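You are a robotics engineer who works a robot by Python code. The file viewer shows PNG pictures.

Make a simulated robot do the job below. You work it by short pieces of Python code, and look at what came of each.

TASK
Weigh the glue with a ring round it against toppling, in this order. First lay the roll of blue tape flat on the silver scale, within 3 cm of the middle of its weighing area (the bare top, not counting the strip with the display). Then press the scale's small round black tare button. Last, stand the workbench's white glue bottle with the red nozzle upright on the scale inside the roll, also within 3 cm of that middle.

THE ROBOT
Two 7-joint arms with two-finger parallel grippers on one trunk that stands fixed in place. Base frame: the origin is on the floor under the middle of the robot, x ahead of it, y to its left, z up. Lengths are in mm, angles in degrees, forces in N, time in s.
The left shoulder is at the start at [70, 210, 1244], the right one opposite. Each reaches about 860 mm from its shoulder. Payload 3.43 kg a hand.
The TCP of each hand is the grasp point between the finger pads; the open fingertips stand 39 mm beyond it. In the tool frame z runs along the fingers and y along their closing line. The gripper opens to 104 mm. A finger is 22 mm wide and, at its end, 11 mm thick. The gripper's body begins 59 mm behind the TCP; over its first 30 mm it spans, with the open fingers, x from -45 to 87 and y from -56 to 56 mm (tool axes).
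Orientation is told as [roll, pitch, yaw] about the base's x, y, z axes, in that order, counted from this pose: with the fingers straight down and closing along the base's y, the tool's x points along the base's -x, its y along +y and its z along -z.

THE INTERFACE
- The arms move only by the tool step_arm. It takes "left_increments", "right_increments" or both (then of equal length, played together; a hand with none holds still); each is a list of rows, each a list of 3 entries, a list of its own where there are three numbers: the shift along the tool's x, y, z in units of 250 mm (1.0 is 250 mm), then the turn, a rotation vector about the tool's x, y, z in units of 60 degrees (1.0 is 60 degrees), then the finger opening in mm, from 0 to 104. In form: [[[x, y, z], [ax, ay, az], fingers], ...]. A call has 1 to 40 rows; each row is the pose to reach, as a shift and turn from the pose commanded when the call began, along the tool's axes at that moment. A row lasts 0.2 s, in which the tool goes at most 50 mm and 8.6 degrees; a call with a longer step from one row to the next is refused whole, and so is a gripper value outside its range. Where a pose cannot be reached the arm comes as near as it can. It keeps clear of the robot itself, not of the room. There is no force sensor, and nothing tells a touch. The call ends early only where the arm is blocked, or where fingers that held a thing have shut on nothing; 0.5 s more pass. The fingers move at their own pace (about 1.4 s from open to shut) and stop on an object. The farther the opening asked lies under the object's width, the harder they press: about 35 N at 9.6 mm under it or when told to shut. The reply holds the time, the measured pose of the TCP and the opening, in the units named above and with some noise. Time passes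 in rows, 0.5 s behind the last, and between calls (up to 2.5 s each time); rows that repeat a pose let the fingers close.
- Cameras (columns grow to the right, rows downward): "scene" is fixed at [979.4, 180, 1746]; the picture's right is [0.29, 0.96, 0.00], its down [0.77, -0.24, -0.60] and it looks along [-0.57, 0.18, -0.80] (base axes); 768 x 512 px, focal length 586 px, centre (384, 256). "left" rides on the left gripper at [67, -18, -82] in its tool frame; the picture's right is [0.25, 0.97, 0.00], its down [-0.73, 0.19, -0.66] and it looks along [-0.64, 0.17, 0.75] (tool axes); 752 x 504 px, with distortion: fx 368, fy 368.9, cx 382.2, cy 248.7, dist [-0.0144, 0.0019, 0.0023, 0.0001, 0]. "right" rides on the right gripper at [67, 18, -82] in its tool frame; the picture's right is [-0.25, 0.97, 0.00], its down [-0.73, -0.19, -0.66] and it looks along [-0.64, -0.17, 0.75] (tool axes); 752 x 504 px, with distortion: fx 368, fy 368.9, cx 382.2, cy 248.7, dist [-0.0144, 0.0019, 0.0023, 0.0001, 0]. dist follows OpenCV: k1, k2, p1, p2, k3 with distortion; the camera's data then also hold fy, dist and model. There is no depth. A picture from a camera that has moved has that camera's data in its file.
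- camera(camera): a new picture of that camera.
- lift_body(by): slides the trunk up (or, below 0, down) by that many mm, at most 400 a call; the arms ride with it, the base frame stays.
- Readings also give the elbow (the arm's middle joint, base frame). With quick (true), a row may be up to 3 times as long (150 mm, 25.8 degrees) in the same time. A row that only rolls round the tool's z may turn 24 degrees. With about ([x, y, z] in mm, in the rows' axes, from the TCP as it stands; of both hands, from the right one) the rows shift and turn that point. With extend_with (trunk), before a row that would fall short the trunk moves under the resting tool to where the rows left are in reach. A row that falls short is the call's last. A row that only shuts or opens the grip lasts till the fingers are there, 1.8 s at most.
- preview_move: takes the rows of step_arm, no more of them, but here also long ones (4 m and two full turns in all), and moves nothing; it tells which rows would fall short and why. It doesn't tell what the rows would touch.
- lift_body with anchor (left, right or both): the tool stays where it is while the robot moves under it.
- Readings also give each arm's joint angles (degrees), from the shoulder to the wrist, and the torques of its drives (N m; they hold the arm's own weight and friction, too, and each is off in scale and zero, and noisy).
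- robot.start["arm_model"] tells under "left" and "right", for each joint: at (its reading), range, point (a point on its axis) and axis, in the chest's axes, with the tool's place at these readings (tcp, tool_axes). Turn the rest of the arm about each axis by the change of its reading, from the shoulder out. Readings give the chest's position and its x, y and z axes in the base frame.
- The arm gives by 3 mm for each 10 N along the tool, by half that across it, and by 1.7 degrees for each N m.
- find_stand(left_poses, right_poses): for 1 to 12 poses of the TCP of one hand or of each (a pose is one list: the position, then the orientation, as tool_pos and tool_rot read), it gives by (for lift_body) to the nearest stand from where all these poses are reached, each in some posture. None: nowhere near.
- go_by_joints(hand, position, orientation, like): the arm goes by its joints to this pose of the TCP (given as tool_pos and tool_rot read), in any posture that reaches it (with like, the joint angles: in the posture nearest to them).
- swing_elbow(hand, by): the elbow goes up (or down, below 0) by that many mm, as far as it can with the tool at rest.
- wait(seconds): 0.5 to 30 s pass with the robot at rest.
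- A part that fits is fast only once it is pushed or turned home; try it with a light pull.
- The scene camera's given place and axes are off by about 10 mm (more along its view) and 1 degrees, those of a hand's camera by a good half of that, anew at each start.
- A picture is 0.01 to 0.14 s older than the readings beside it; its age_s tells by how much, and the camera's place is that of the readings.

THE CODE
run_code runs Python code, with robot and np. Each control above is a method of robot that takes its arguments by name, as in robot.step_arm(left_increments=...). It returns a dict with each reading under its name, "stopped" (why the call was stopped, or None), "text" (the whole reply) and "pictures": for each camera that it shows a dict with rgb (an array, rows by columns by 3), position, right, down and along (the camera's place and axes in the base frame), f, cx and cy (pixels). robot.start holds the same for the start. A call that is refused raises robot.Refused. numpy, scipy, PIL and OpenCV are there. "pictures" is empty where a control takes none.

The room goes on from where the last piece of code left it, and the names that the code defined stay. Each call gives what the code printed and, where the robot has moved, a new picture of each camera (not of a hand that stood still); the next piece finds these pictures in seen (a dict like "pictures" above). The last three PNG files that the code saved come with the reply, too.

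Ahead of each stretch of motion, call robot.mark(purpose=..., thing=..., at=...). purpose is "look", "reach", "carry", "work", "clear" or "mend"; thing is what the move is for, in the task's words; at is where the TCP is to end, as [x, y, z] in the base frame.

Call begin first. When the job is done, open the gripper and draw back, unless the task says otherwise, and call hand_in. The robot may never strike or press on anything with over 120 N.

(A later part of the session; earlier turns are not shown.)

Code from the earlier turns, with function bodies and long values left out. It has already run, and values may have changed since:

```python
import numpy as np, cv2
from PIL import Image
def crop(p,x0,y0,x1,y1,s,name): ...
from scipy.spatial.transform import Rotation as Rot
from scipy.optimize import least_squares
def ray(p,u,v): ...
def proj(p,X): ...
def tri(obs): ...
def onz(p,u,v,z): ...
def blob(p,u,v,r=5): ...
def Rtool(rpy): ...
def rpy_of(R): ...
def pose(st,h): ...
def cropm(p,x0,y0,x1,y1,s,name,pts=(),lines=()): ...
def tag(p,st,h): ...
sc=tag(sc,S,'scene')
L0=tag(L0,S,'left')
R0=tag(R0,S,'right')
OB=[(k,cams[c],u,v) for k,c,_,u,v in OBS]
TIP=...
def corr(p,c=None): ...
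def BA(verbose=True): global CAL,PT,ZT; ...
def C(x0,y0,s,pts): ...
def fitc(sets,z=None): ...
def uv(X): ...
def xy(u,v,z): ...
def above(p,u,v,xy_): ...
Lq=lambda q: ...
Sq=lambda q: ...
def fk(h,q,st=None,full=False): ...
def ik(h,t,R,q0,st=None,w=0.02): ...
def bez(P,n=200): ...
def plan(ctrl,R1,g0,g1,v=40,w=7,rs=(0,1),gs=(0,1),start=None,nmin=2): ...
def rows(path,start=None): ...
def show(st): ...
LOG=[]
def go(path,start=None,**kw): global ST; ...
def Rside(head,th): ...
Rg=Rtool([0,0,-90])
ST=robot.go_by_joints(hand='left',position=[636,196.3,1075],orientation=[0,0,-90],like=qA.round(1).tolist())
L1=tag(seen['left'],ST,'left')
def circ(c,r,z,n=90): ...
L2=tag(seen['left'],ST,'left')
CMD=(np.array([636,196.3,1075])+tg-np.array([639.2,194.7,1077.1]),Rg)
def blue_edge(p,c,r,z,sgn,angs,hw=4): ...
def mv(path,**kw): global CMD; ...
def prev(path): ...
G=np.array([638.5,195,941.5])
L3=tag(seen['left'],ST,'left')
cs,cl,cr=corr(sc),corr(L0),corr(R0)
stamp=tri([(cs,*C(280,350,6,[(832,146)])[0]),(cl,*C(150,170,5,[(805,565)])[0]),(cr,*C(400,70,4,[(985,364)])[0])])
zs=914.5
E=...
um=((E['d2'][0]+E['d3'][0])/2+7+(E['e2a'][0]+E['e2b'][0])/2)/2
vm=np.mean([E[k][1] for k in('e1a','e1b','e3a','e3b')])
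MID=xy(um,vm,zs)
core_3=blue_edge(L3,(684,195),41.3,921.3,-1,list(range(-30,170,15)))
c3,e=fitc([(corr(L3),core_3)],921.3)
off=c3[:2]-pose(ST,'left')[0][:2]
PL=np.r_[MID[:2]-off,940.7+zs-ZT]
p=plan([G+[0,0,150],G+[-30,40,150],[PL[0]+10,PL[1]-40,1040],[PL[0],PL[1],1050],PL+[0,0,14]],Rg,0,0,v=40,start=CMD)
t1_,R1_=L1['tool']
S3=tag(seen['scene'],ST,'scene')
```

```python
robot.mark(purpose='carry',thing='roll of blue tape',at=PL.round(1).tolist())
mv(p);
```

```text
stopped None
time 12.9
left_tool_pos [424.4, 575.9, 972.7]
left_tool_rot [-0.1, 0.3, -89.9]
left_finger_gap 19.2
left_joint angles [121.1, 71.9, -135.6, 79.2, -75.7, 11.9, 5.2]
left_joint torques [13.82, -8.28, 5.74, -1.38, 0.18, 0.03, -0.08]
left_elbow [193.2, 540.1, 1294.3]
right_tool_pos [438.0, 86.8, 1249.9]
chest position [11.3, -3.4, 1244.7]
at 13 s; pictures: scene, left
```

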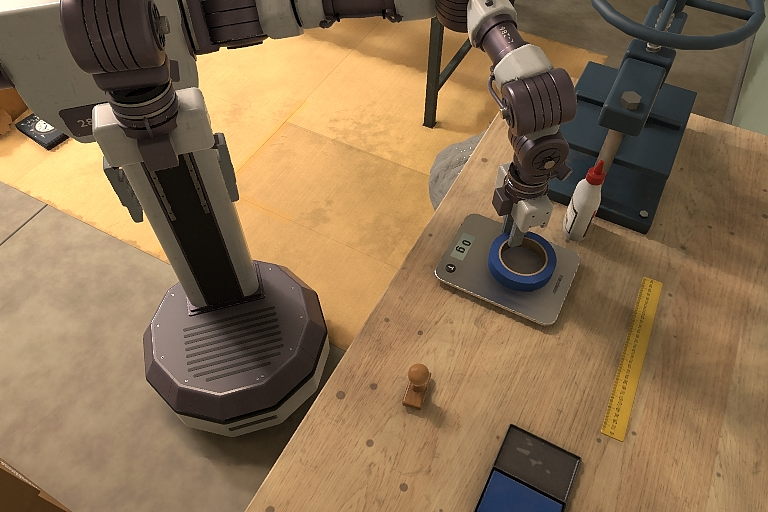

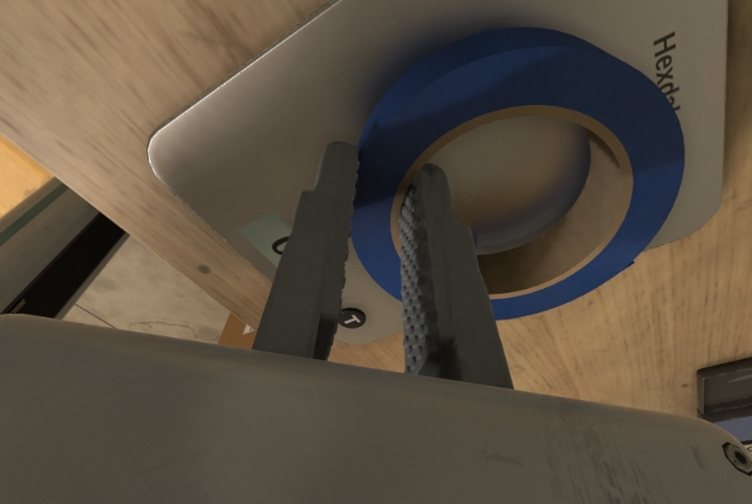

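```python
L4=tag(seen['left'],ST,'left');c4=corr(L4)
for n,a,b in[('d1',(217,463),(400,191)),('d2',(279,486),(420,253)),('d3',(213,604),(245,335)),('d4',(151,579),(219,274))]:
    OB.append((n,sc,*C(420,140,5,[a])[0]));OB.append((n,L0,*C(400,70,3.5,[b])[0]))
cropm(L4,180,190,400,360,6,'a.png',proj(c4,[PT['K7'],PT['button'],xy(*E['d1']),xy(*E['d2'])]));
```

```text
at 13 s; pictures: a.png
```

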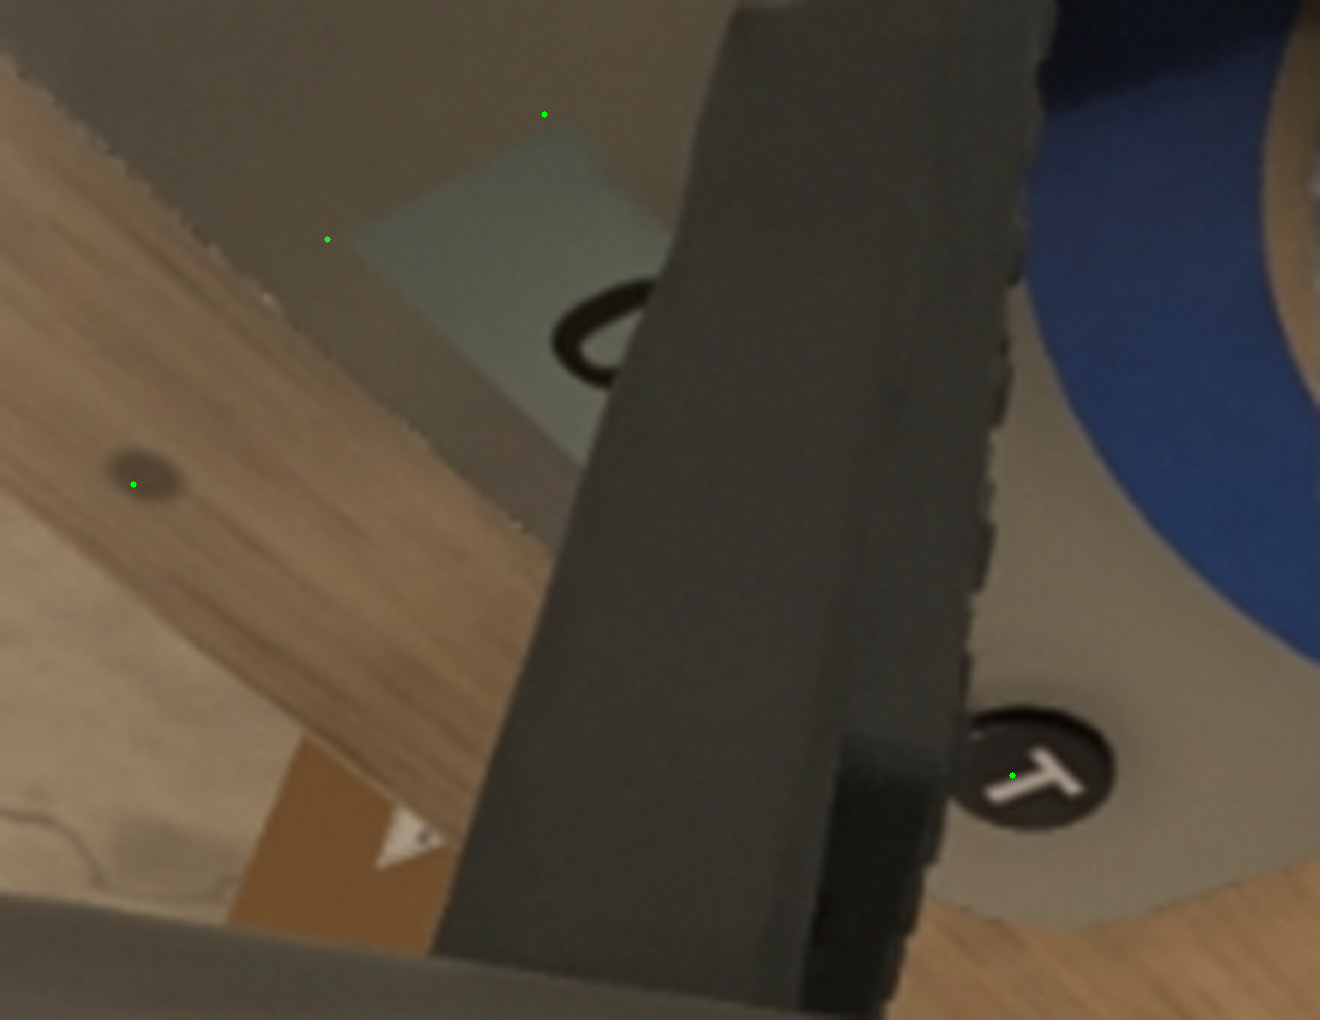

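```python
for n,q in[('K7',(145,476)),('d1',(348,241)),('d2',(562,122)),('button',(1032,768))]: OB.append((n,L4,*C(180,190,6,[q])[0]))
OB.append(('K1',L3,*blob(L3,284,56,30)))
BA()
```

```text
cost 38.4052391396886 ZT 896.0809817705549 +- 0.86977428127507 hw 10.475861196759313
[[ -1.62 -12.13   0.82  -0.05  -0.3    0.1 ]
 [  1.48   5.9   -0.25   0.03  -0.39  -0.56]
 [  0.88  -7.99   6.56   0.21  -0.25   0.09]]
K1 [597.2 220.3 896. ] [0.4 0.4 0.9]
K2 [598.8 272.2 896.1] [0.8 0.8 0.9]
K3 [756.4 270.  896. ] [0.9 0.8 0.9]
K4 [530.4 373.  896.1] [0.7 0.7 0.9]
K5 [490.9 327.4 896.1] [0.7 0.7 0.9]
K6 [730.9  85.2 896.2] [0.6 0.7 0.9]
K7 [341.3 458.8 896.1] [0.5 0.7 0.9]
K8 [428.6 696.1 896. ] [0.9 1.2 0.9]
bolt [292.5 697.9 931.6] [0.9 1.5 1.8]
button [435.4 461.3 915.2] [0.5 0.7 0.9]
d1 [366.9 513.  915.1] [0.5 0.7 0.9]
d2 [383.3 529.8 915.1] [0.4 0.7 1. ]
d3 [425.7 487.6 914.4] [0.8 0.9 1.5]
d4 [408.  471.1 913.2] [0.8 0.9 1.5]
nozzle [ 405.9  722.  1070.2] [0.9 1.3 1.3]
tape0 [685.7 194.8 920.5] [0.5 0.5 0.9]
big ('K1', 'left') [3. 4.]
big ('K1', 'left') [-2.8 -3.6]
at 13 s; pictures: none, as the robot has not moved
```

```python
PL=np.array([424.2,578,958.4])
robot.mark(purpose='carry',thing='roll of blue tape',at=PL.tolist())
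mv(plan([PL],Rg,0,0,v=8,start=CMD));
print(ST['pictures'].keys())
crop(ST['pictures']['scene'],420,190,600,340,5,'a.png')
robot.mark(purpose='clear',thing='roll of blue tape',at=(PL+[0,0,45]).tolist())
mv([(PL,Rg,44)]);
crop(ST['pictures']['scene'],420,190,600,340,5,'b.png')
```

```text
stopped None
time 13.7
left_tool_pos [422.6, 577.8, 958.7]
left_tool_rot [0.0, 0.2, -89.8]
left_finger_gap 19.2
left_joint angles [118.9, 72.1, -135.5, 79.2, -73.7, 11.6, 5.5]
left_joint torques [13.88, -8.0, 5.31, -1.43, 0.04, 0.0, -0.08]
left_elbow [196.5, 541.7, 1288.1]
right_tool_pos [438.0, 87.0, 1249.9]
chest position [11.3, -3.4, 1244.8]
dict_keys([])
Traceback (most recent call last):
  File "code21", line 6, in <module>
    crop(ST['pictures']['scene'],420,190,600,340,5,'a.png')
         ~~~~~~~~~~~~~~^^^^^^^^^
KeyError: 'scene'
at 14 s; pictures: scene, left
```

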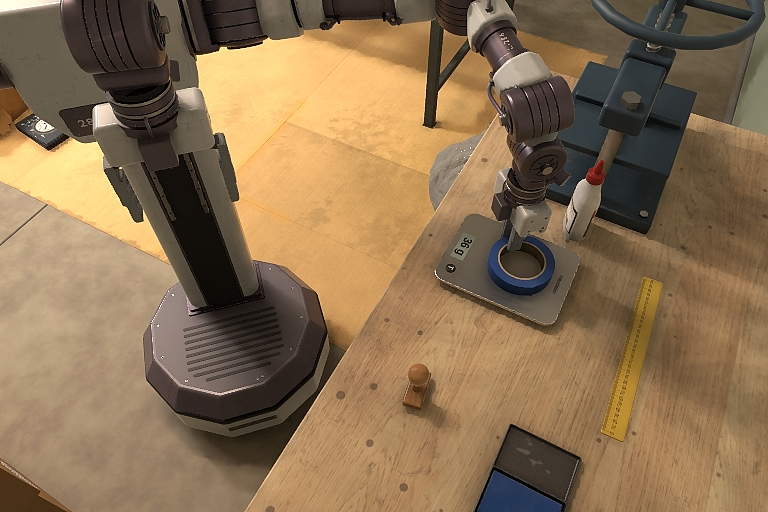

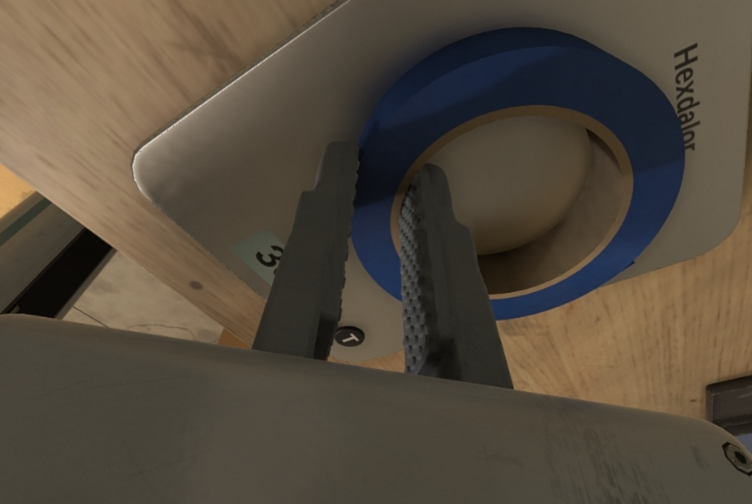

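```python
robot.mark(purpose='clear',thing='roll of blue tape',at=(PL+[0,0,45]).tolist())
BT=PT['button'].copy();Rp=Rtool([0,0,-117])
up=PL+[0,0,45]
mv([(PL,Rg,44)]+plan([up],Rg,44,44,v=22,start=CMD));
H=np.array([BT[0],BT[1],916+39+14])
p=plan([up+[2,-30,12],[H[0],H[1],1015],H],Rp,44,0,v=32,rs=(0,.85),gs=(0,.5),start=CMD)
print([t.round().tolist() for t,_,_ in p])
robot.mark(purpose='reach',thing='tare button',at=H.round(1).tolist())
mv(p);
```

```text
stopped None
time 16.3
left_tool_pos [422.2, 578.6, 1003.7]
left_tool_rot [-0.1, 0.2, -90.0]
left_finger_gap 44.0
left_joint angles [125.1, 71.9, -133.9, 78.2, -81.7, 12.0, 3.3]
left_joint torques [14.11, -8.94, 5.24, -1.44, 0.0, 0.04, -0.08]
left_elbow [189.4, 541.1, 1302.9]
right_tool_pos [437.9, 86.9, 1249.9]
chest position [11.1, -3.4, 1244.7]
[[425.0, 571.0, 1006.0], [426.0, 553.0, 1009.0], [429.0, 524.0, 1010.0], [432.0, 495.0, 1005.0], [435.0, 470.0, 990.0], [435.0, 462.0, 975.0], [435.0, 461.0, 969.0]]
stopped None
time 18.7
left_tool_pos [435.0, 461.8, 969.6]
left_tool_rot [0.2, 0.2, -117.1]
left_finger_gap 0.0
left_joint angles [117.6, 68.7, -128.8, 100.9, -75.0, 6.8, 2.8]
left_joint torques [14.1, -6.19, 5.73, -0.87, 0.09, 0.03, -0.06]
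left_elbow [212.6, 529.2, 1299.2]
right_tool_pos [437.7, 86.7, 1249.7]
chest position [11.2, -3.8, 1244.7]
at 19 s; pictures: scene, left
```

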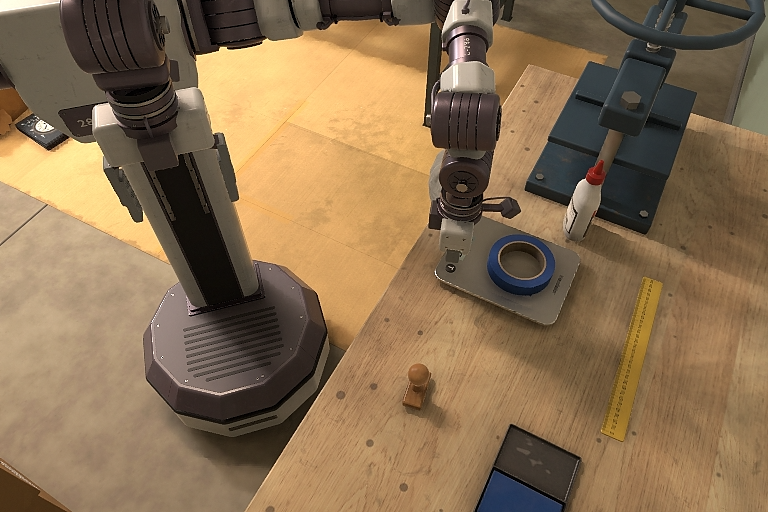

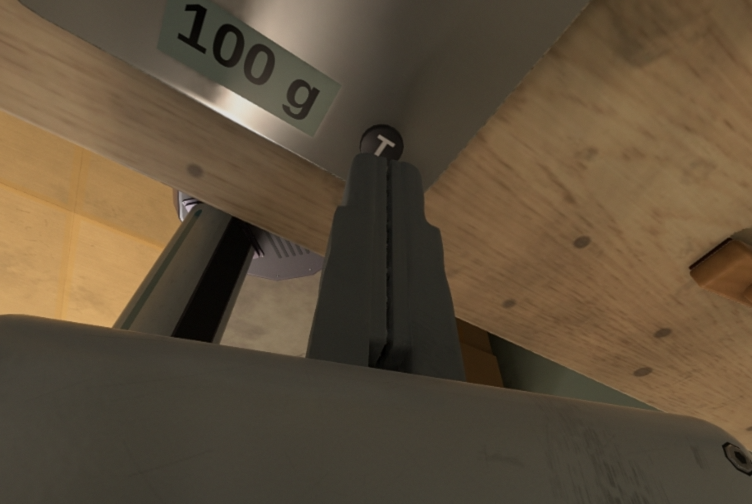

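```python
L5=tag(seen['left'],ST,'left');S5=tag(seen['scene'],ST,'scene');c5=corr(L5)
for n,u,v,r in[('K4',582,242,11),('K5',508,303,9),('K2',662,332,11),('K1',643,371,11)]:
    b=blob(L5,u,v,r);print(n,np.round(b,1),proj(c5,PT[n]).round(1));OB.append((n,L5,*b))
cropm(L5,280,60,460,200,7,'a.png',proj(c5,[PT['button'],PT['d3'],PT['d4']]));
cs=corr(sc)
cropm(S5,420,190,600,340,6,'b.png',[],[proj(cs,circ((470.4,576.3),r,939)) for r in(41.5,56.5)]);
```

```text
K4 [581.3 241.8] [[584.5 242.7]]
K5 [508.7 303.3] [[511.8 304.4]]
K2 [662.2 332.6] [[665.2 334.3]]
K1 [642.4 371.3] [[644.9 372.8]]
at 19 s; pictures: a.png, b.png
```

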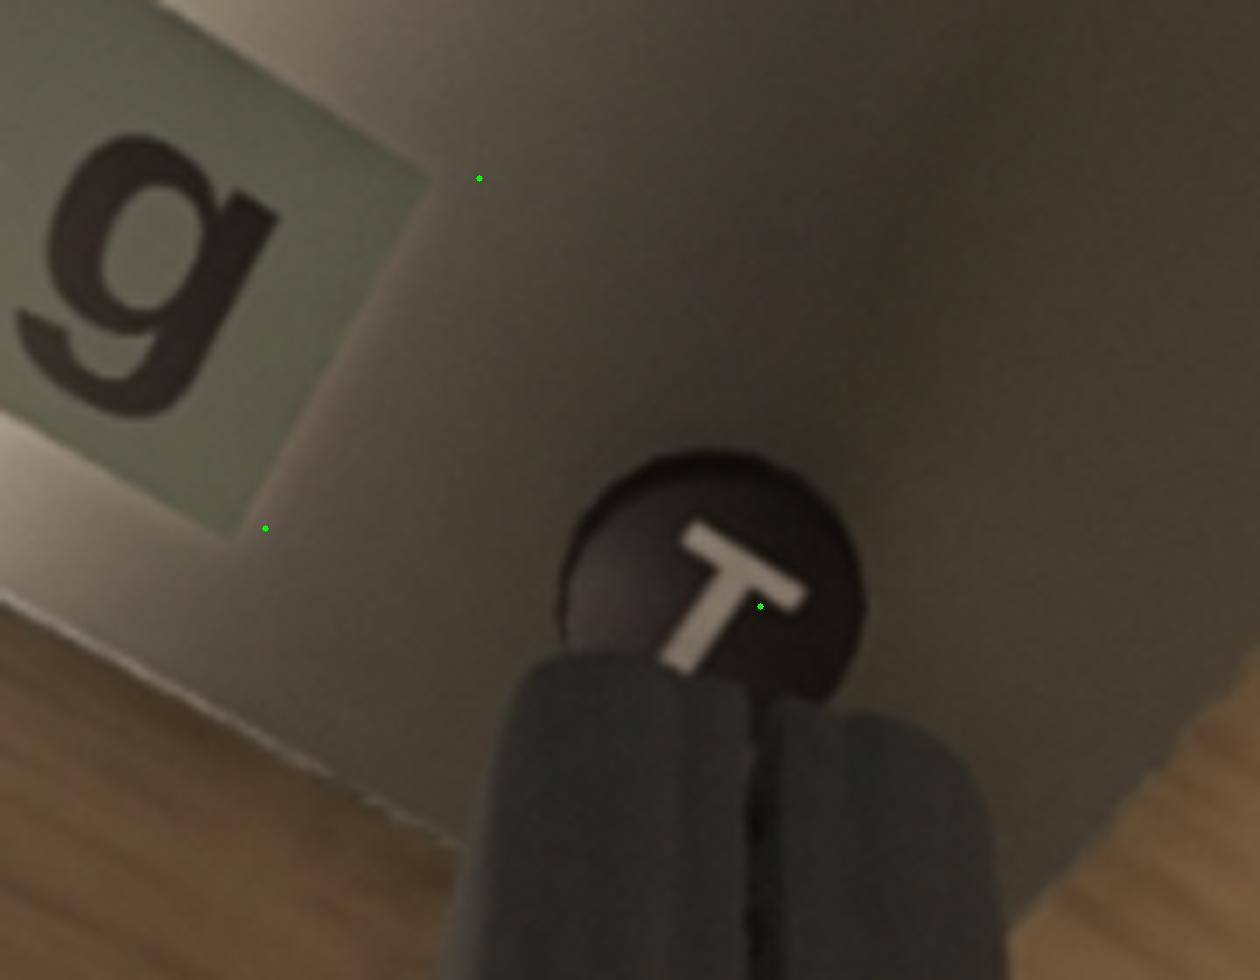

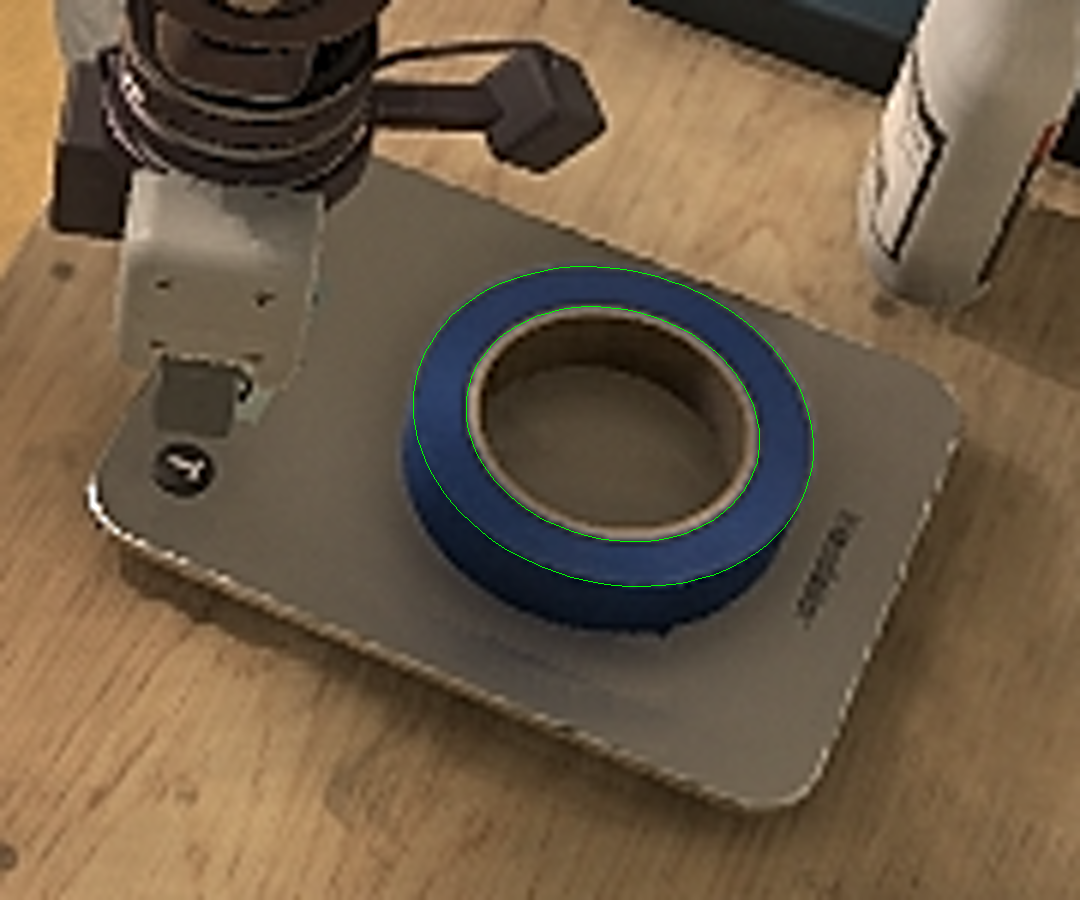

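```python
for n,q in[('d3',(432,178)),('d4',(232,540)),('button',(713,608))]: OB.append((n,L5,*C(280,60,7,[q])[0]))
B5=onz(c5,*C(280,60,7,[(714,614)])[0],916);print(B5)
PR=np.array([B5[0]+.3,B5[1]-.3,950.5])
robot.mark(purpose='work',thing='tare button',at=PR.round(1).tolist())
mv(plan([PR],Rp,0,0,v=8,start=CMD));
pr_=robot.camera(camera='left')['pictures']['left'];Image.fromarray(pr_['rgb']).save('a.png')
robot.mark(purpose='clear',thing='tare button',at=(PR+[0,0,30]).round(1).tolist())
mv(plan([PR+[0,0,30]],Rp,0,0,v=16,start=CMD));
```

```text
[432.73140347 461.74846532 916.        ]
stopped None
time 19.8
left_tool_pos [432.9, 461.9, 950.7]
left_tool_rot [0.1, 0.2, -117.1]
left_finger_gap 0.0
left_joint angles [114.6, 68.8, -129.0, 100.6, -72.3, 5.3, 2.7]
left_joint torques [14.96, -4.8, 5.6, -0.33, 0.12, -0.08, -0.01]
left_elbow [216.4, 533.5, 1288.9]
right_tool_pos [437.8, 86.8, 1249.7]
chest position [11.3, -3.8, 1244.7]
stopped None
time 20.9
left_tool_pos [433.3, 460.6, 980.8]
left_tool_rot [0.2, 0.2, -117.1]
left_finger_gap 0.0
left_joint angles [120.7, 68.7, -130.3, 101.7, -76.0, 7.8, 3.2]
left_joint torques [14.18, -6.67, 5.67, -0.65, 0.0, 0.03, 0.03]
left_elbow [206.1, 530.8, 1302.7]
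right_tool_pos [437.9, 86.8, 1249.7]
chest position [10.6, -4.2, 1244.9]
at 21 s; pictures: scene, left, a.png
```

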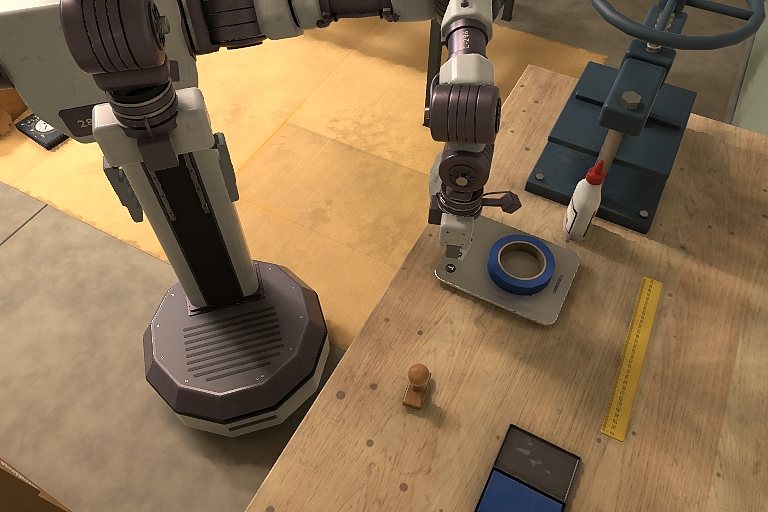

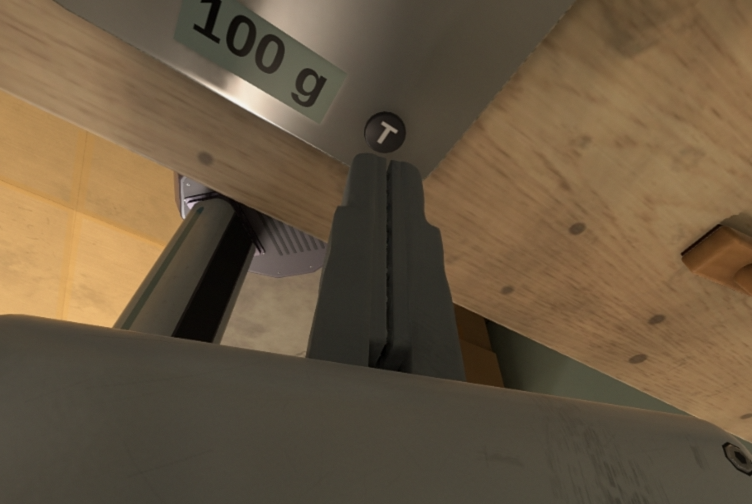

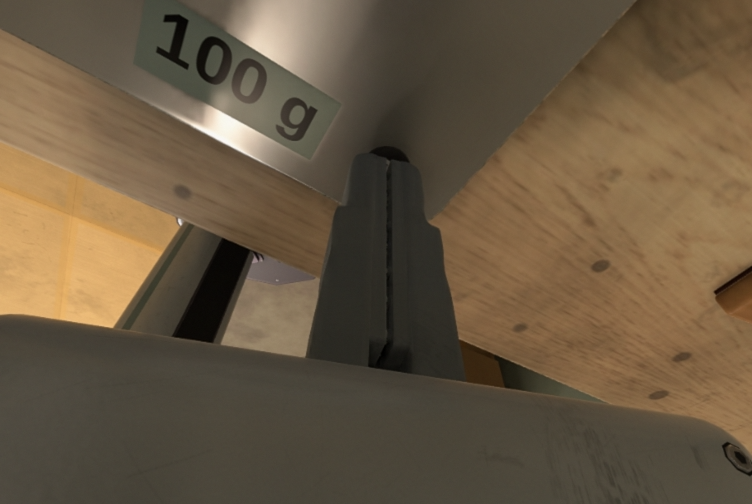

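```python
L6=tag(pr_,LOG[-2],'left');L7=tag(seen['left'],ST,'left')
print(L6['position'],L7['position'],L5['position'])
c6,c7=corr(L6),corr(L7)
t,R=L6['tool']
print(proj(c6,[t+R@[10.5,0,z] for z in(30,35,39,44)]).round(1))
a=cropm(L6,120,0,460,210,4,None,proj(c6,[PT[k] for k in('button','d1','d3','d4','K7')]+[t+R@[10.5,0,39]]))
b=cropm(L7,120,0,460,210,4,None,proj(c7,[PT[k] for k in('button','d1','d3','d4','K7')]))
c=cropm(L5,120,0,460,210,4,None,proj(c5,[PT[k] for k in('button','d1','d3','d4','K7')]))
for n,i in zip('abc',(a,b,c)): Image.fromarray(i).save(n+'.png')
```

```text
[ 447.6  530.8 1032.5] [ 446.5  530.4 1061.9] [ 447.7  530.9 1051.7]
[[390.1 149.6]
 [390.  143.1]
 [390.  138.2]
 [390.  132.4]]
at 21 s; pictures: a.png, b.png, c.png
```

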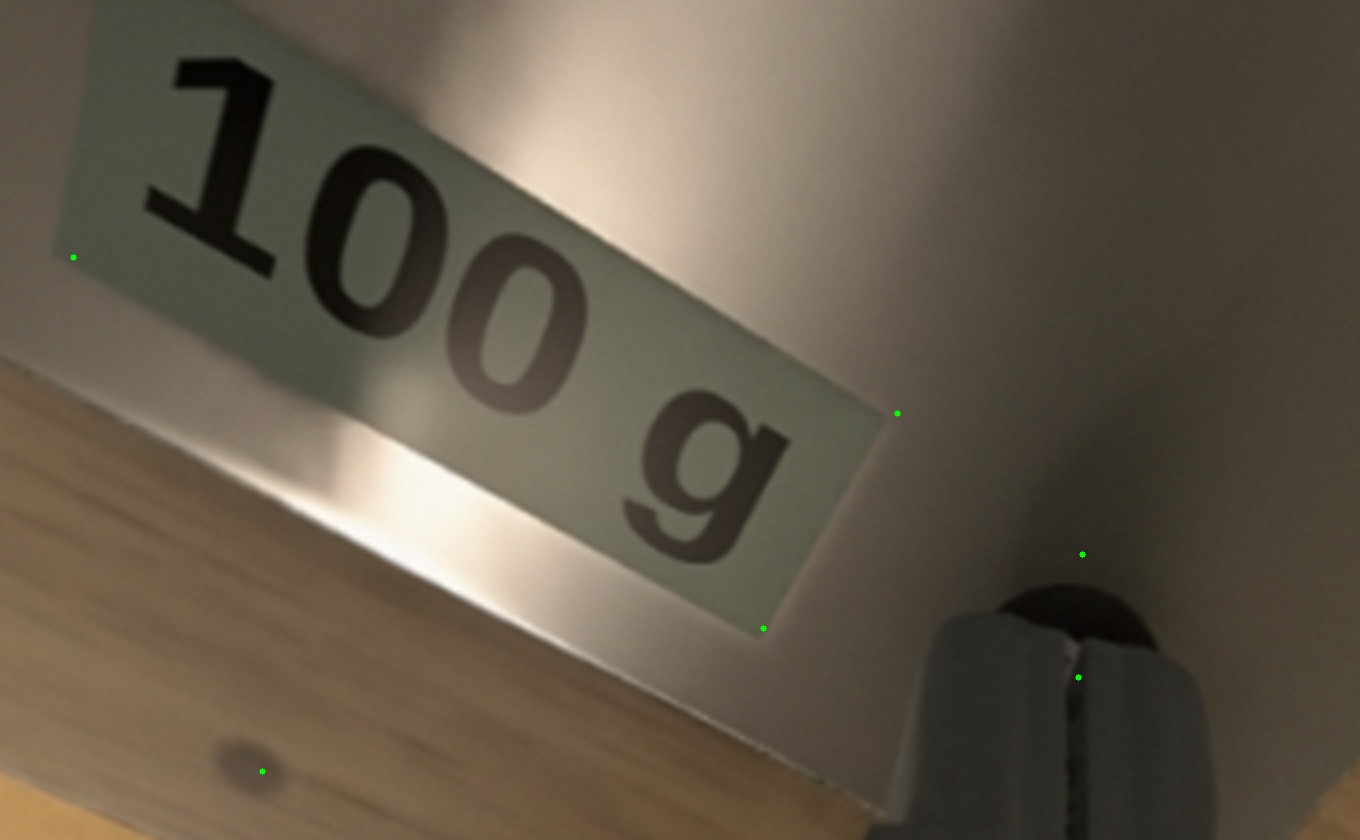

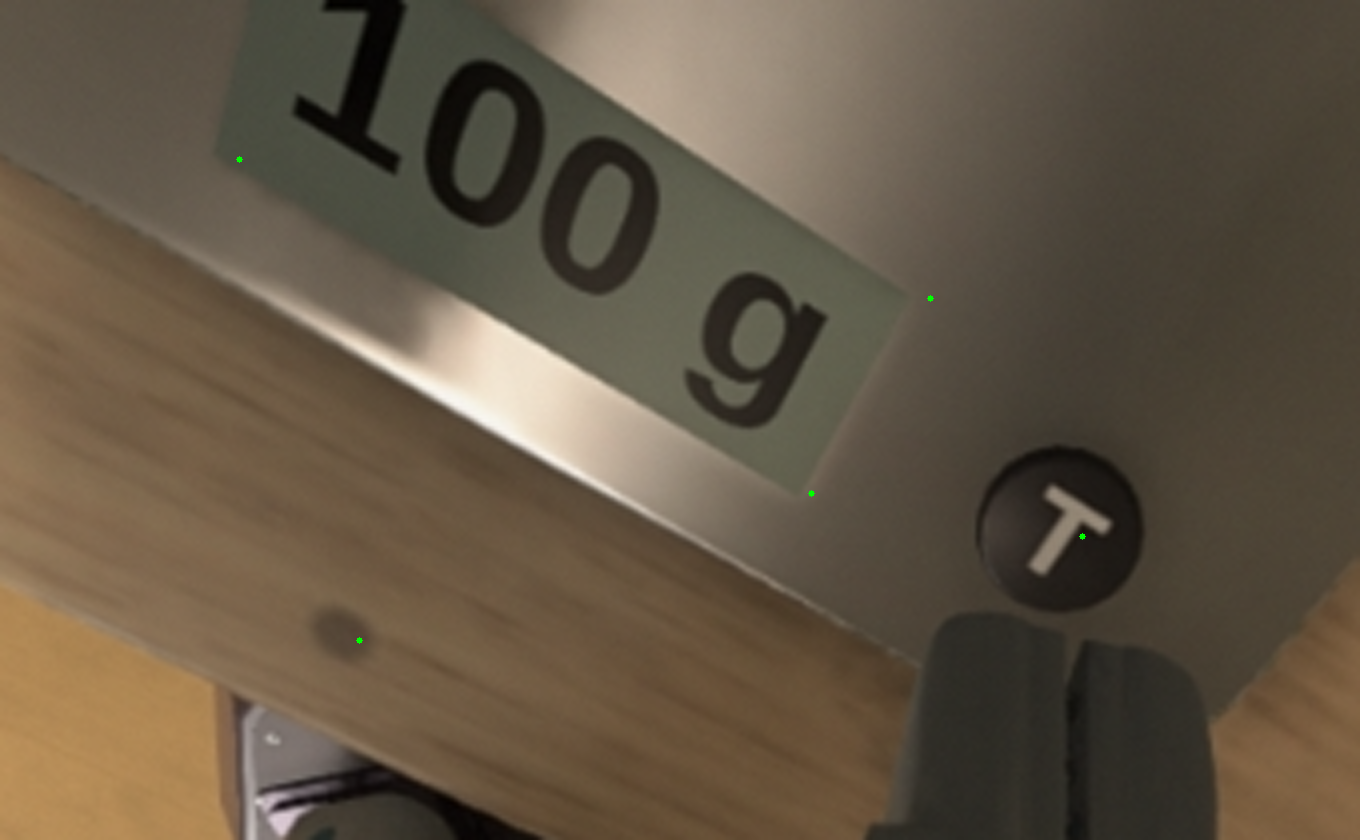

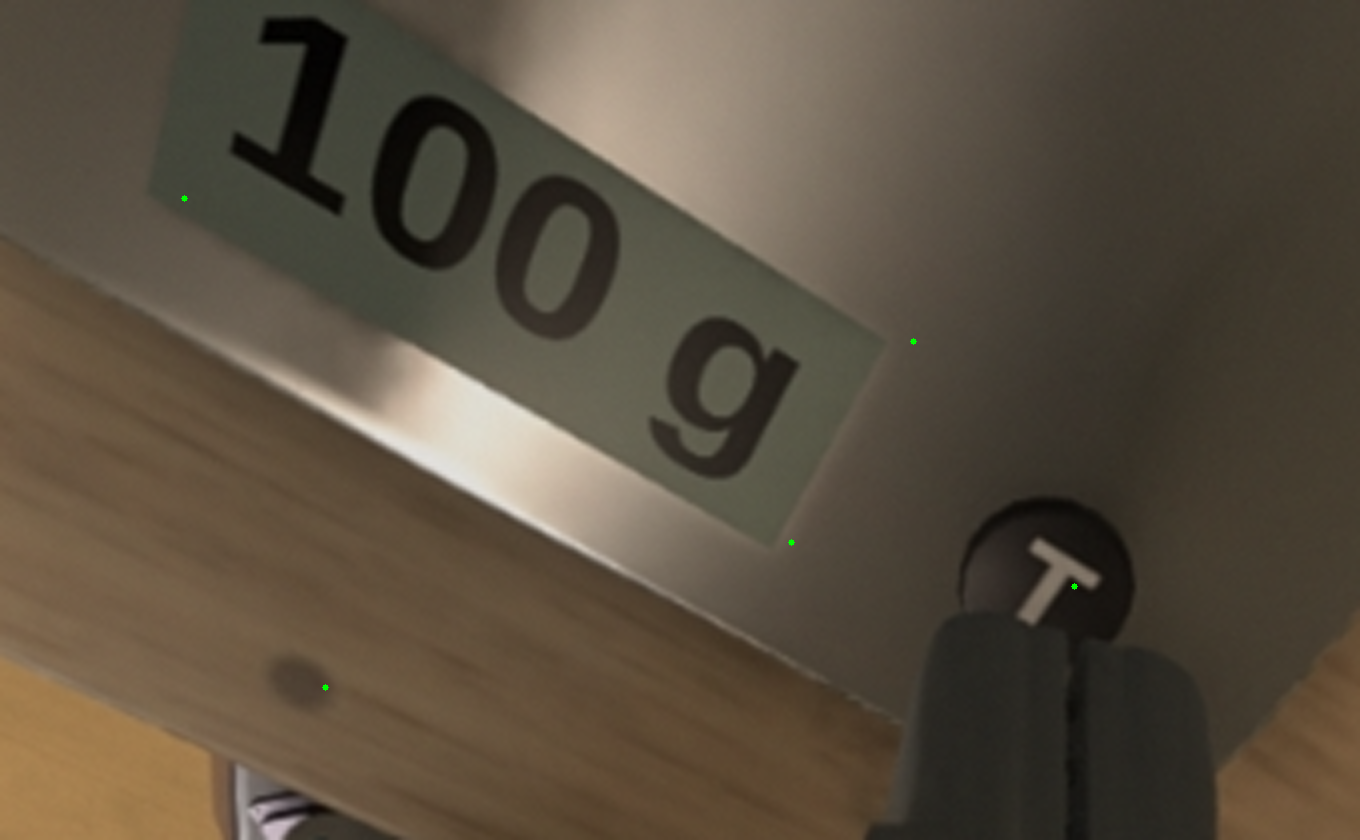

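```python
def tipz(p,u,v,x=10.5):
    t,R=p['tool'];o,d=ray(corr(p),u,v);o=R.T@(o-t);d=R.T@d;return (o+d*(x-o[0])/d[0]).round(1)
print(104,tipz(L0,238,94.7),tipz(L0,520.7,169))
print(48,tipz(L2,*C(250,10,3,[(198,356)])[0]),tipz(L2,*C(250,10,3,[(618,465)])[0]))
print(0,tipz(L7,*C(120,0,4,[(1066,633)])[0]),tipz(L7,*C(120,0,4,[(1083,640)])[0]))
t,R=L5['tool']
for z in(20,23,26,39): print(z,((proj(corr(sc),[t+R@[10.5,9,z],t+R@[-10.5,9,z]])-[420,190]+.5)*6).round().tolist())
```

```text
104 [ 10.5 -52.5  39.4] [10.5 52.  38.4]
48 [ 10.5 -25.8  30.2] [10.5 23.  29.3]
0 [10.5 -2.8 24.1] [10.5 -1.3 23.6]
20 [[230.0, 430.0], [156.0, 420.0]]
23 [[229.0, 437.0], [155.0, 426.0]]
26 [[228.0, 443.0], [154.0, 433.0]]
39 [[224.0, 469.0], [151.0, 459.0]]
at 21 s; pictures: none, as the robot has not moved
```

```python
PR=np.array([434.3,461.2,934.5])
robot.mark(purpose='work',thing='tare button',at=PR.round(1).tolist())
mv(plan([PR],Rp,0,0,v=13,start=CMD));
```

```text
stopped None
time 22.4
left_tool_pos [433.9, 461.3, 939.8]
left_tool_rot [0.3, 0.5, -116.9]
left_finger_gap 0.0
left_joint angles [111.4, 68.6, -127.6, 99.6, -70.8, 4.2, 2.4]
left_joint torques [9.57, -4.47, 3.62, 0.41, 0.45, 0.45, -0.07]
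left_elbow [219.0, 530.6, 1282.6]
right_tool_pos [437.7, 85.1, 1251.1]
chest position [10.6, -3.0, 1245.0]
at 22 s; pictures: scene, left
```

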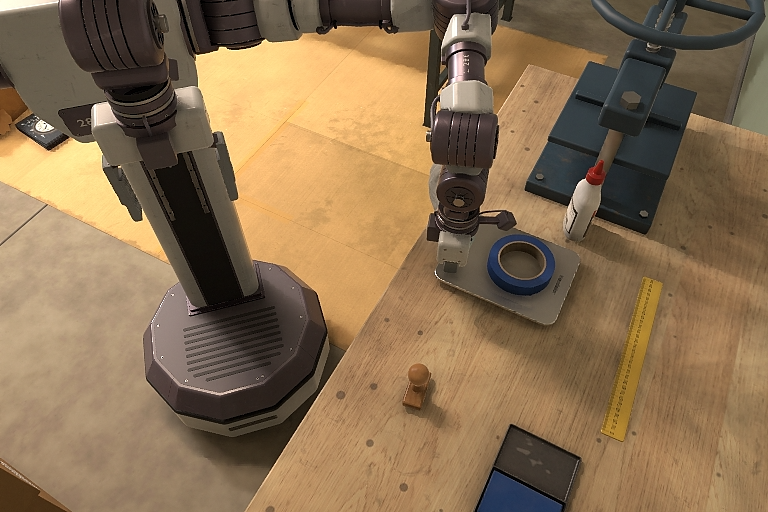

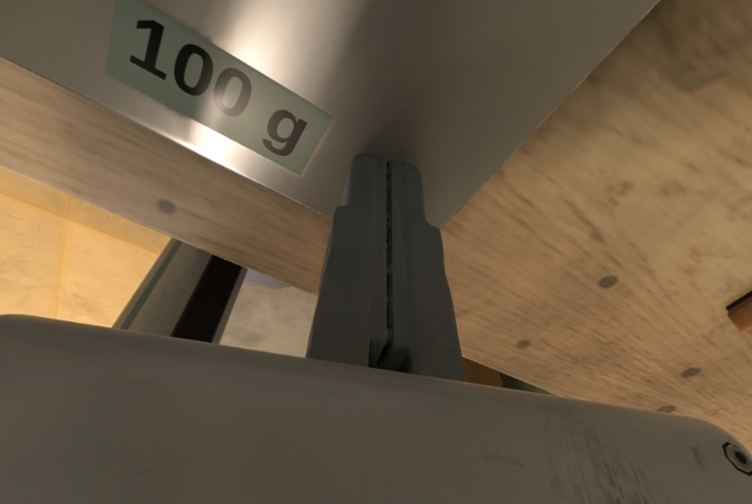

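```python
robot.mark(purpose='clear',thing='tare button',at=(PR+[0,0,45]).round(1).tolist())
mv(plan([PR+[0,0,45]],Rp,0,0,v=20,start=CMD));
```

```text
stopped None
time 23.7
left_tool_pos [433.9, 461.2, 980.2]
left_tool_rot [0.2, 0.2, -117.0]
left_finger_gap 0.0
left_joint angles [117.0, 69.5, -125.2, 101.2, -78.1, 6.8, 2.6]
left_joint torques [14.29, -5.47, 5.82, -0.66, 0.06, -0.02, 0.0]
left_elbow [208.0, 532.8, 1296.3]
right_tool_pos [439.1, 86.1, 1250.6]
chest position [10.5, -2.4, 1244.3]
at 24 s; pictures: scene, left
```

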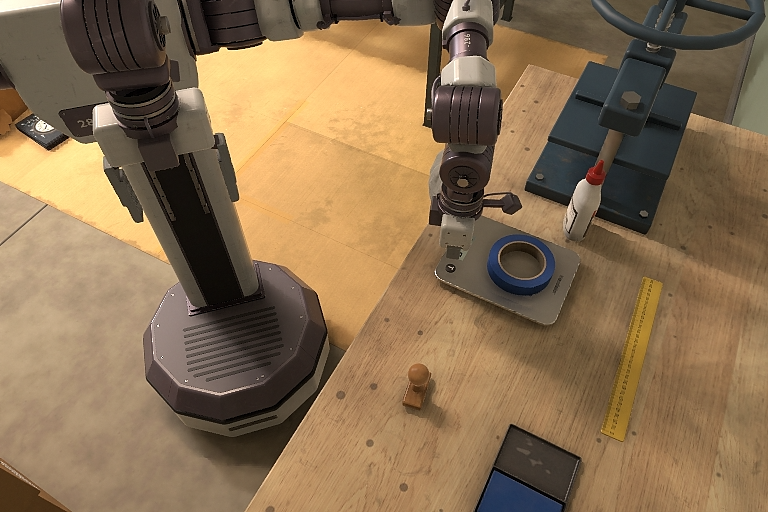

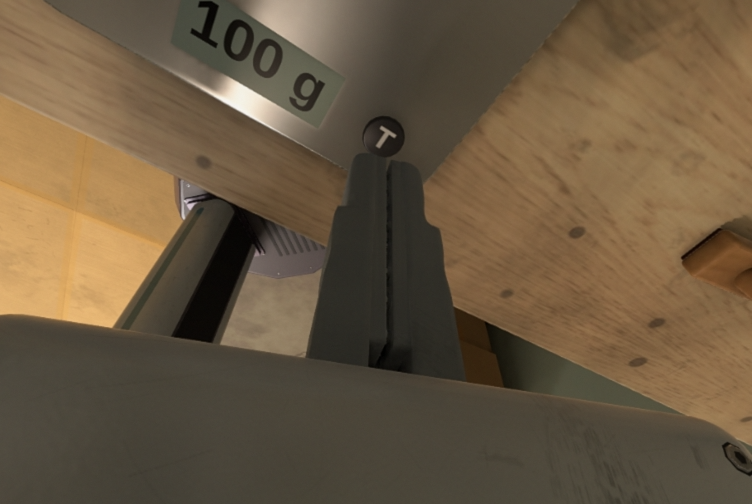

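```python
ST=robot.wait(seconds=1.5);show(ST)
pp=robot.camera(camera='left')['pictures']['left'];crop(pp,150,0,450,200,4,'a.png')
```

```text
stopped None
time 25.2
left_tool_pos [433.8, 461.2, 979.8]
left_tool_rot [0.1, 0.2, -117.0]
left_finger_gap 0.0
left_joint angles [116.9, 69.5, -125.2, 101.1, -78.0, 6.8, 2.5]
left_joint torques [14.53, -5.51, 5.72, -0.61, 0.06, -0.01, -0.02]
left_elbow [210.0, 535.8, 1294.9]
right_tool_pos [438.8, 85.9, 1250.7]
chest position [10.2, -2.5, 1244.3]
at 25 s; pictures: scene, a.png
```

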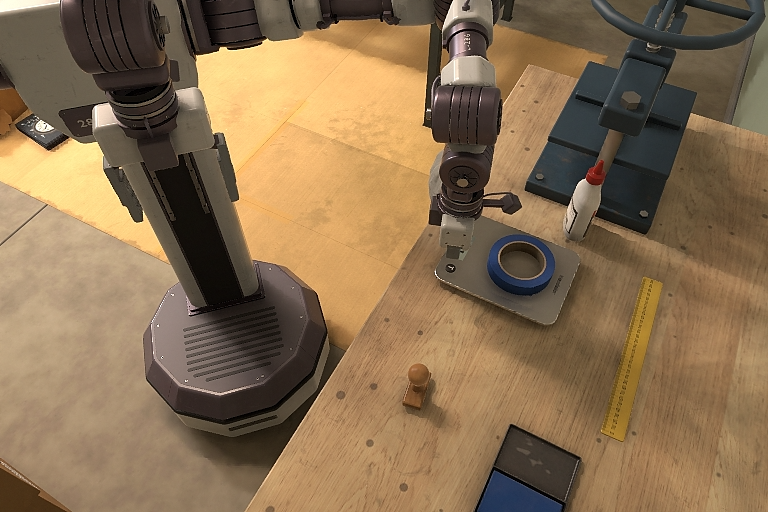

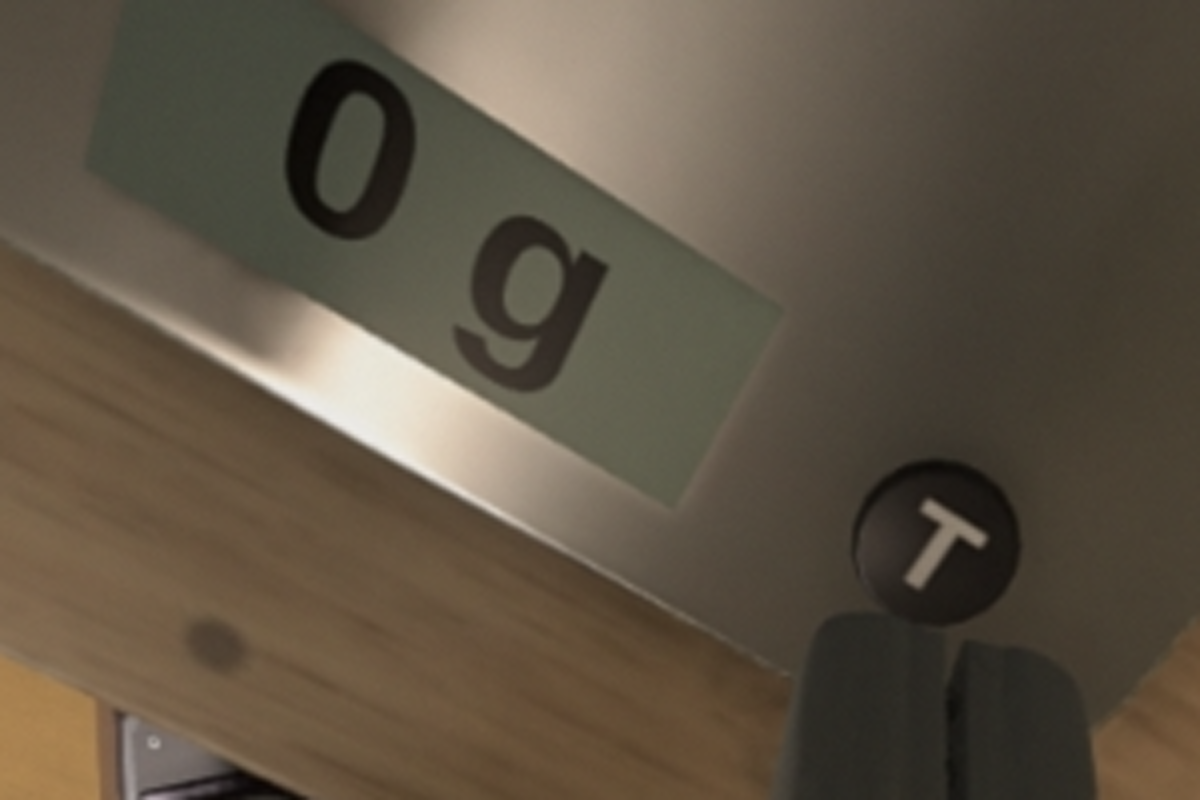

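```python
for n,q in[('d1',(52,255)),('d3',(887,416)),('d4',(759,640)),('K7',(250,767))]: OB.append((n,L6,*C(120,0,4,[q])[0]))
for n,q in[('d1',(214,153)),('d3',(910,294)),('d4',(801,496)),('K7',(343,633)),('button',(1061,531))]: OB.append((n,L7,*C(120,0,4,[q])[0]))
for n,q in[('d1',(147,190)),('K7',(300,682))]: OB.append((n,L5,*C(120,0,4,[q])[0]))
def pert(q,d):
    q=dict(q);Rr=Rot.from_rotvec(np.radians(d[3:])).as_matrix();q['position']=q['position']+d[:3]
    for k in('right','down','along'): q[k]=Rr@q[k]
    return q
def BA2():
    global CAL,PT,ZT,VD
    names=sorted({o[0] for o in OB});views=list({id(o[1]):o[1] for o in OB if o[1]['cam']!='scene'})
    X0=[]
    for n in names:
        oo=[(corr(p),u,v) for k,p,u,v in OB if k==n];X0.append(tri(oo)[0] if len(oo)>1 else onz(*oo[0],897))
    nv=6*len(views);x0=np.r_[CAL,ZT,10.5,np.zeros(nv),np.ravel(X0)]
    grp={}
    for k,p,u,v in OB: g=grp.setdefault(id(p),(p,[],[]));g[1].append(names.index(k));g[2].append((u,v))
    def res(x):
        c=x[:18];D=dict(zip(views,x[20:20+nv].reshape(-1,6)));X=x[20+nv:].reshape(-1,3);r=[]
        for i,(p,ix,U) in grp.items():
            q=corr(p,c);q=pert(q,D[i]) if i in D else q
            r+=list(((proj(q,X[ix])-U)/(0.45 if p['cam']=='scene' else 0.6)).ravel())
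        for p,(t,R),g,sx,sy,u,v in TIP: r+=list((proj(corr(p,c),t+R@[sx*x[19],sy*g/2,39])[0]-[u,v])/(1.2 if p['cam']=='scene' else 1.5))
        r+=[(X[i][2]-x[18])/0.3 for i,n in enumerate(names) if n[0]=='K']
        r+=list(c/np.array([8,8,14,.8,.8,.8]+[4,4,6,.5,.5,.5]*2));r.append((x[19]-10.7)/.5)
        r+=list(x[20:20+nv]/np.tile([.8,.8,.6,.15,.15,.15],len(views)))
        r.append((X[names.index('button')][2]-917)/1.0)
        return np.array(r)
    s=least_squares(res,x0);CAL=s.x[:18];ZT=s.x[18];VD=dict(zip(views,s.x[20:20+nv].reshape(-1,6)));PT=dict(zip(names,s.x[20+nv:].reshape(-1,3)))
    print('cost',s.cost,'ZT',ZT);print(CAL.reshape(3,6).round(2));print(np.array(list(VD.values())).round(2));print({k:v.round(1).tolist() for k,v in PT.items()})
OB+=[('lb1',L0,*Lq((157,378))),('lb1',sc,*Sq((193,833))),('lt1',L0,*Lq((327,588))),('lt1',sc,*Sq((278,630)))]
BA2()
BOT=PT['nozzle'].copy()
Rb=Rside(63,60)
GB=np.array([BOT[0],BOT[1],972])-Rb[:,2]*10
PRE=GB-Rb[:,2]*100
p=plan([CMD[0]+[-15,25,55],PRE-Rb[:,2]*45,PRE],Rb,0,88,v=35,w=7,rs=(0,.9),gs=(.1,.9),start=CMD)
print([t.round().tolist() for t,_,_ in p])
Rc=Rside(50,60);PB=np.array([470,576,991])-Rc[:,2]*10
prev(p+[(GB,Rb,88),(GB+[15,-25,75],Rb,60),(PB+[0,0,55],Rc,60),(PB,Rc,60),(PB-Rc[:,2]*110,Rc,90)])
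```

```text
cost 23.16859545448677 ZT 897.4044841584437
[[-3.740e+00 -1.111e+01  1.650e+00  6.000e-02 -1.400e-01 -1.000e-02]
 [ 1.300e+00  5.260e+00 -6.500e-01 -2.200e-01 -2.900e-01 -4.800e-01]
 [ 2.100e-01 -7.970e+00  6.420e+00  2.000e-01 -1.000e-02  1.500e-01]]
[[-0.69 -0.07  0.23 -0.02  0.03  0.03]
 [-0.02 -0.13  0.06 -0.01 -0.   -0.03]
 [-0.34  0.61 -0.2   0.12  0.08 -0.02]
 [ 0.51 -0.39 -0.19 -0.02 -0.02  0.05]
 [-0.6  -0.35 -0.05 -0.    0.02 -0.1 ]
 [-0.84  0.8  -0.04  0.07  0.07 -0.03]
 [ 0.97 -0.26  0.01 -0.08 -0.1   0.08]
 [-0.1   0.04  0.02 -0.02  0.02  0.02]
 [ 0.63 -0.26  0.42 -0.06 -0.04 -0.05]]
{'K1': [597.3, 221.2, 897.4], 'K2': [598.6, 273.3, 897.4], 'K3': [755.9, 271.0, 897.4], 'K4': [530.1, 374.0, 897.4], 'K5': [490.7, 328.4, 897.4], 'K6': [730.5, 86.6, 897.5], 'K7': [341.1, 460.0, 897.4], 'K8': [428.0, 697.2, 897.4], 'bolt': [292.1, 698.4, 933.4], 'button': [434.4, 462.1, 916.7], 'd1': [366.5, 513.8, 916.5], 'd2': [382.9, 530.5, 916.5], 'd3': [425.0, 488.3, 916.1], 'd4': [408.0, 471.2, 915.4], 'lb1': [424.2, 697.5, 915.4], 'lt1': [425.4, 697.5, 974.1], 'nozzle': [405.1, 722.5, 1071.8], 'tape0': [685.2, 195.9, 922.3]}
[[433.0, 464.0, 984.0], [428.0, 471.0, 995.0], [419.0, 486.0, 1008.0], [409.0, 503.0, 1018.0], [399.0, 521.0, 1025.0], [389.0, 540.0, 1031.0], [379.0, 559.0, 1035.0], [370.0, 580.0, 1037.0], [363.0, 600.0, 1037.0], [359.0, 622.0, 1034.0], [360.0, 634.0, 1029.0], [362.0, 638.0, 1027.0]]
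left hand would fall short: row 6, 7, 8, 9, 10, 11, 12, 13 (row 6: joint 3, 5 at its end (1 is at the shoulder); short by 21.0 mm and 6.0 degrees; another posture of the arm reaches the last pose; with extend_with the robot looks for a place from which the rows are in reach)
at 25 s; pictures: scene
```

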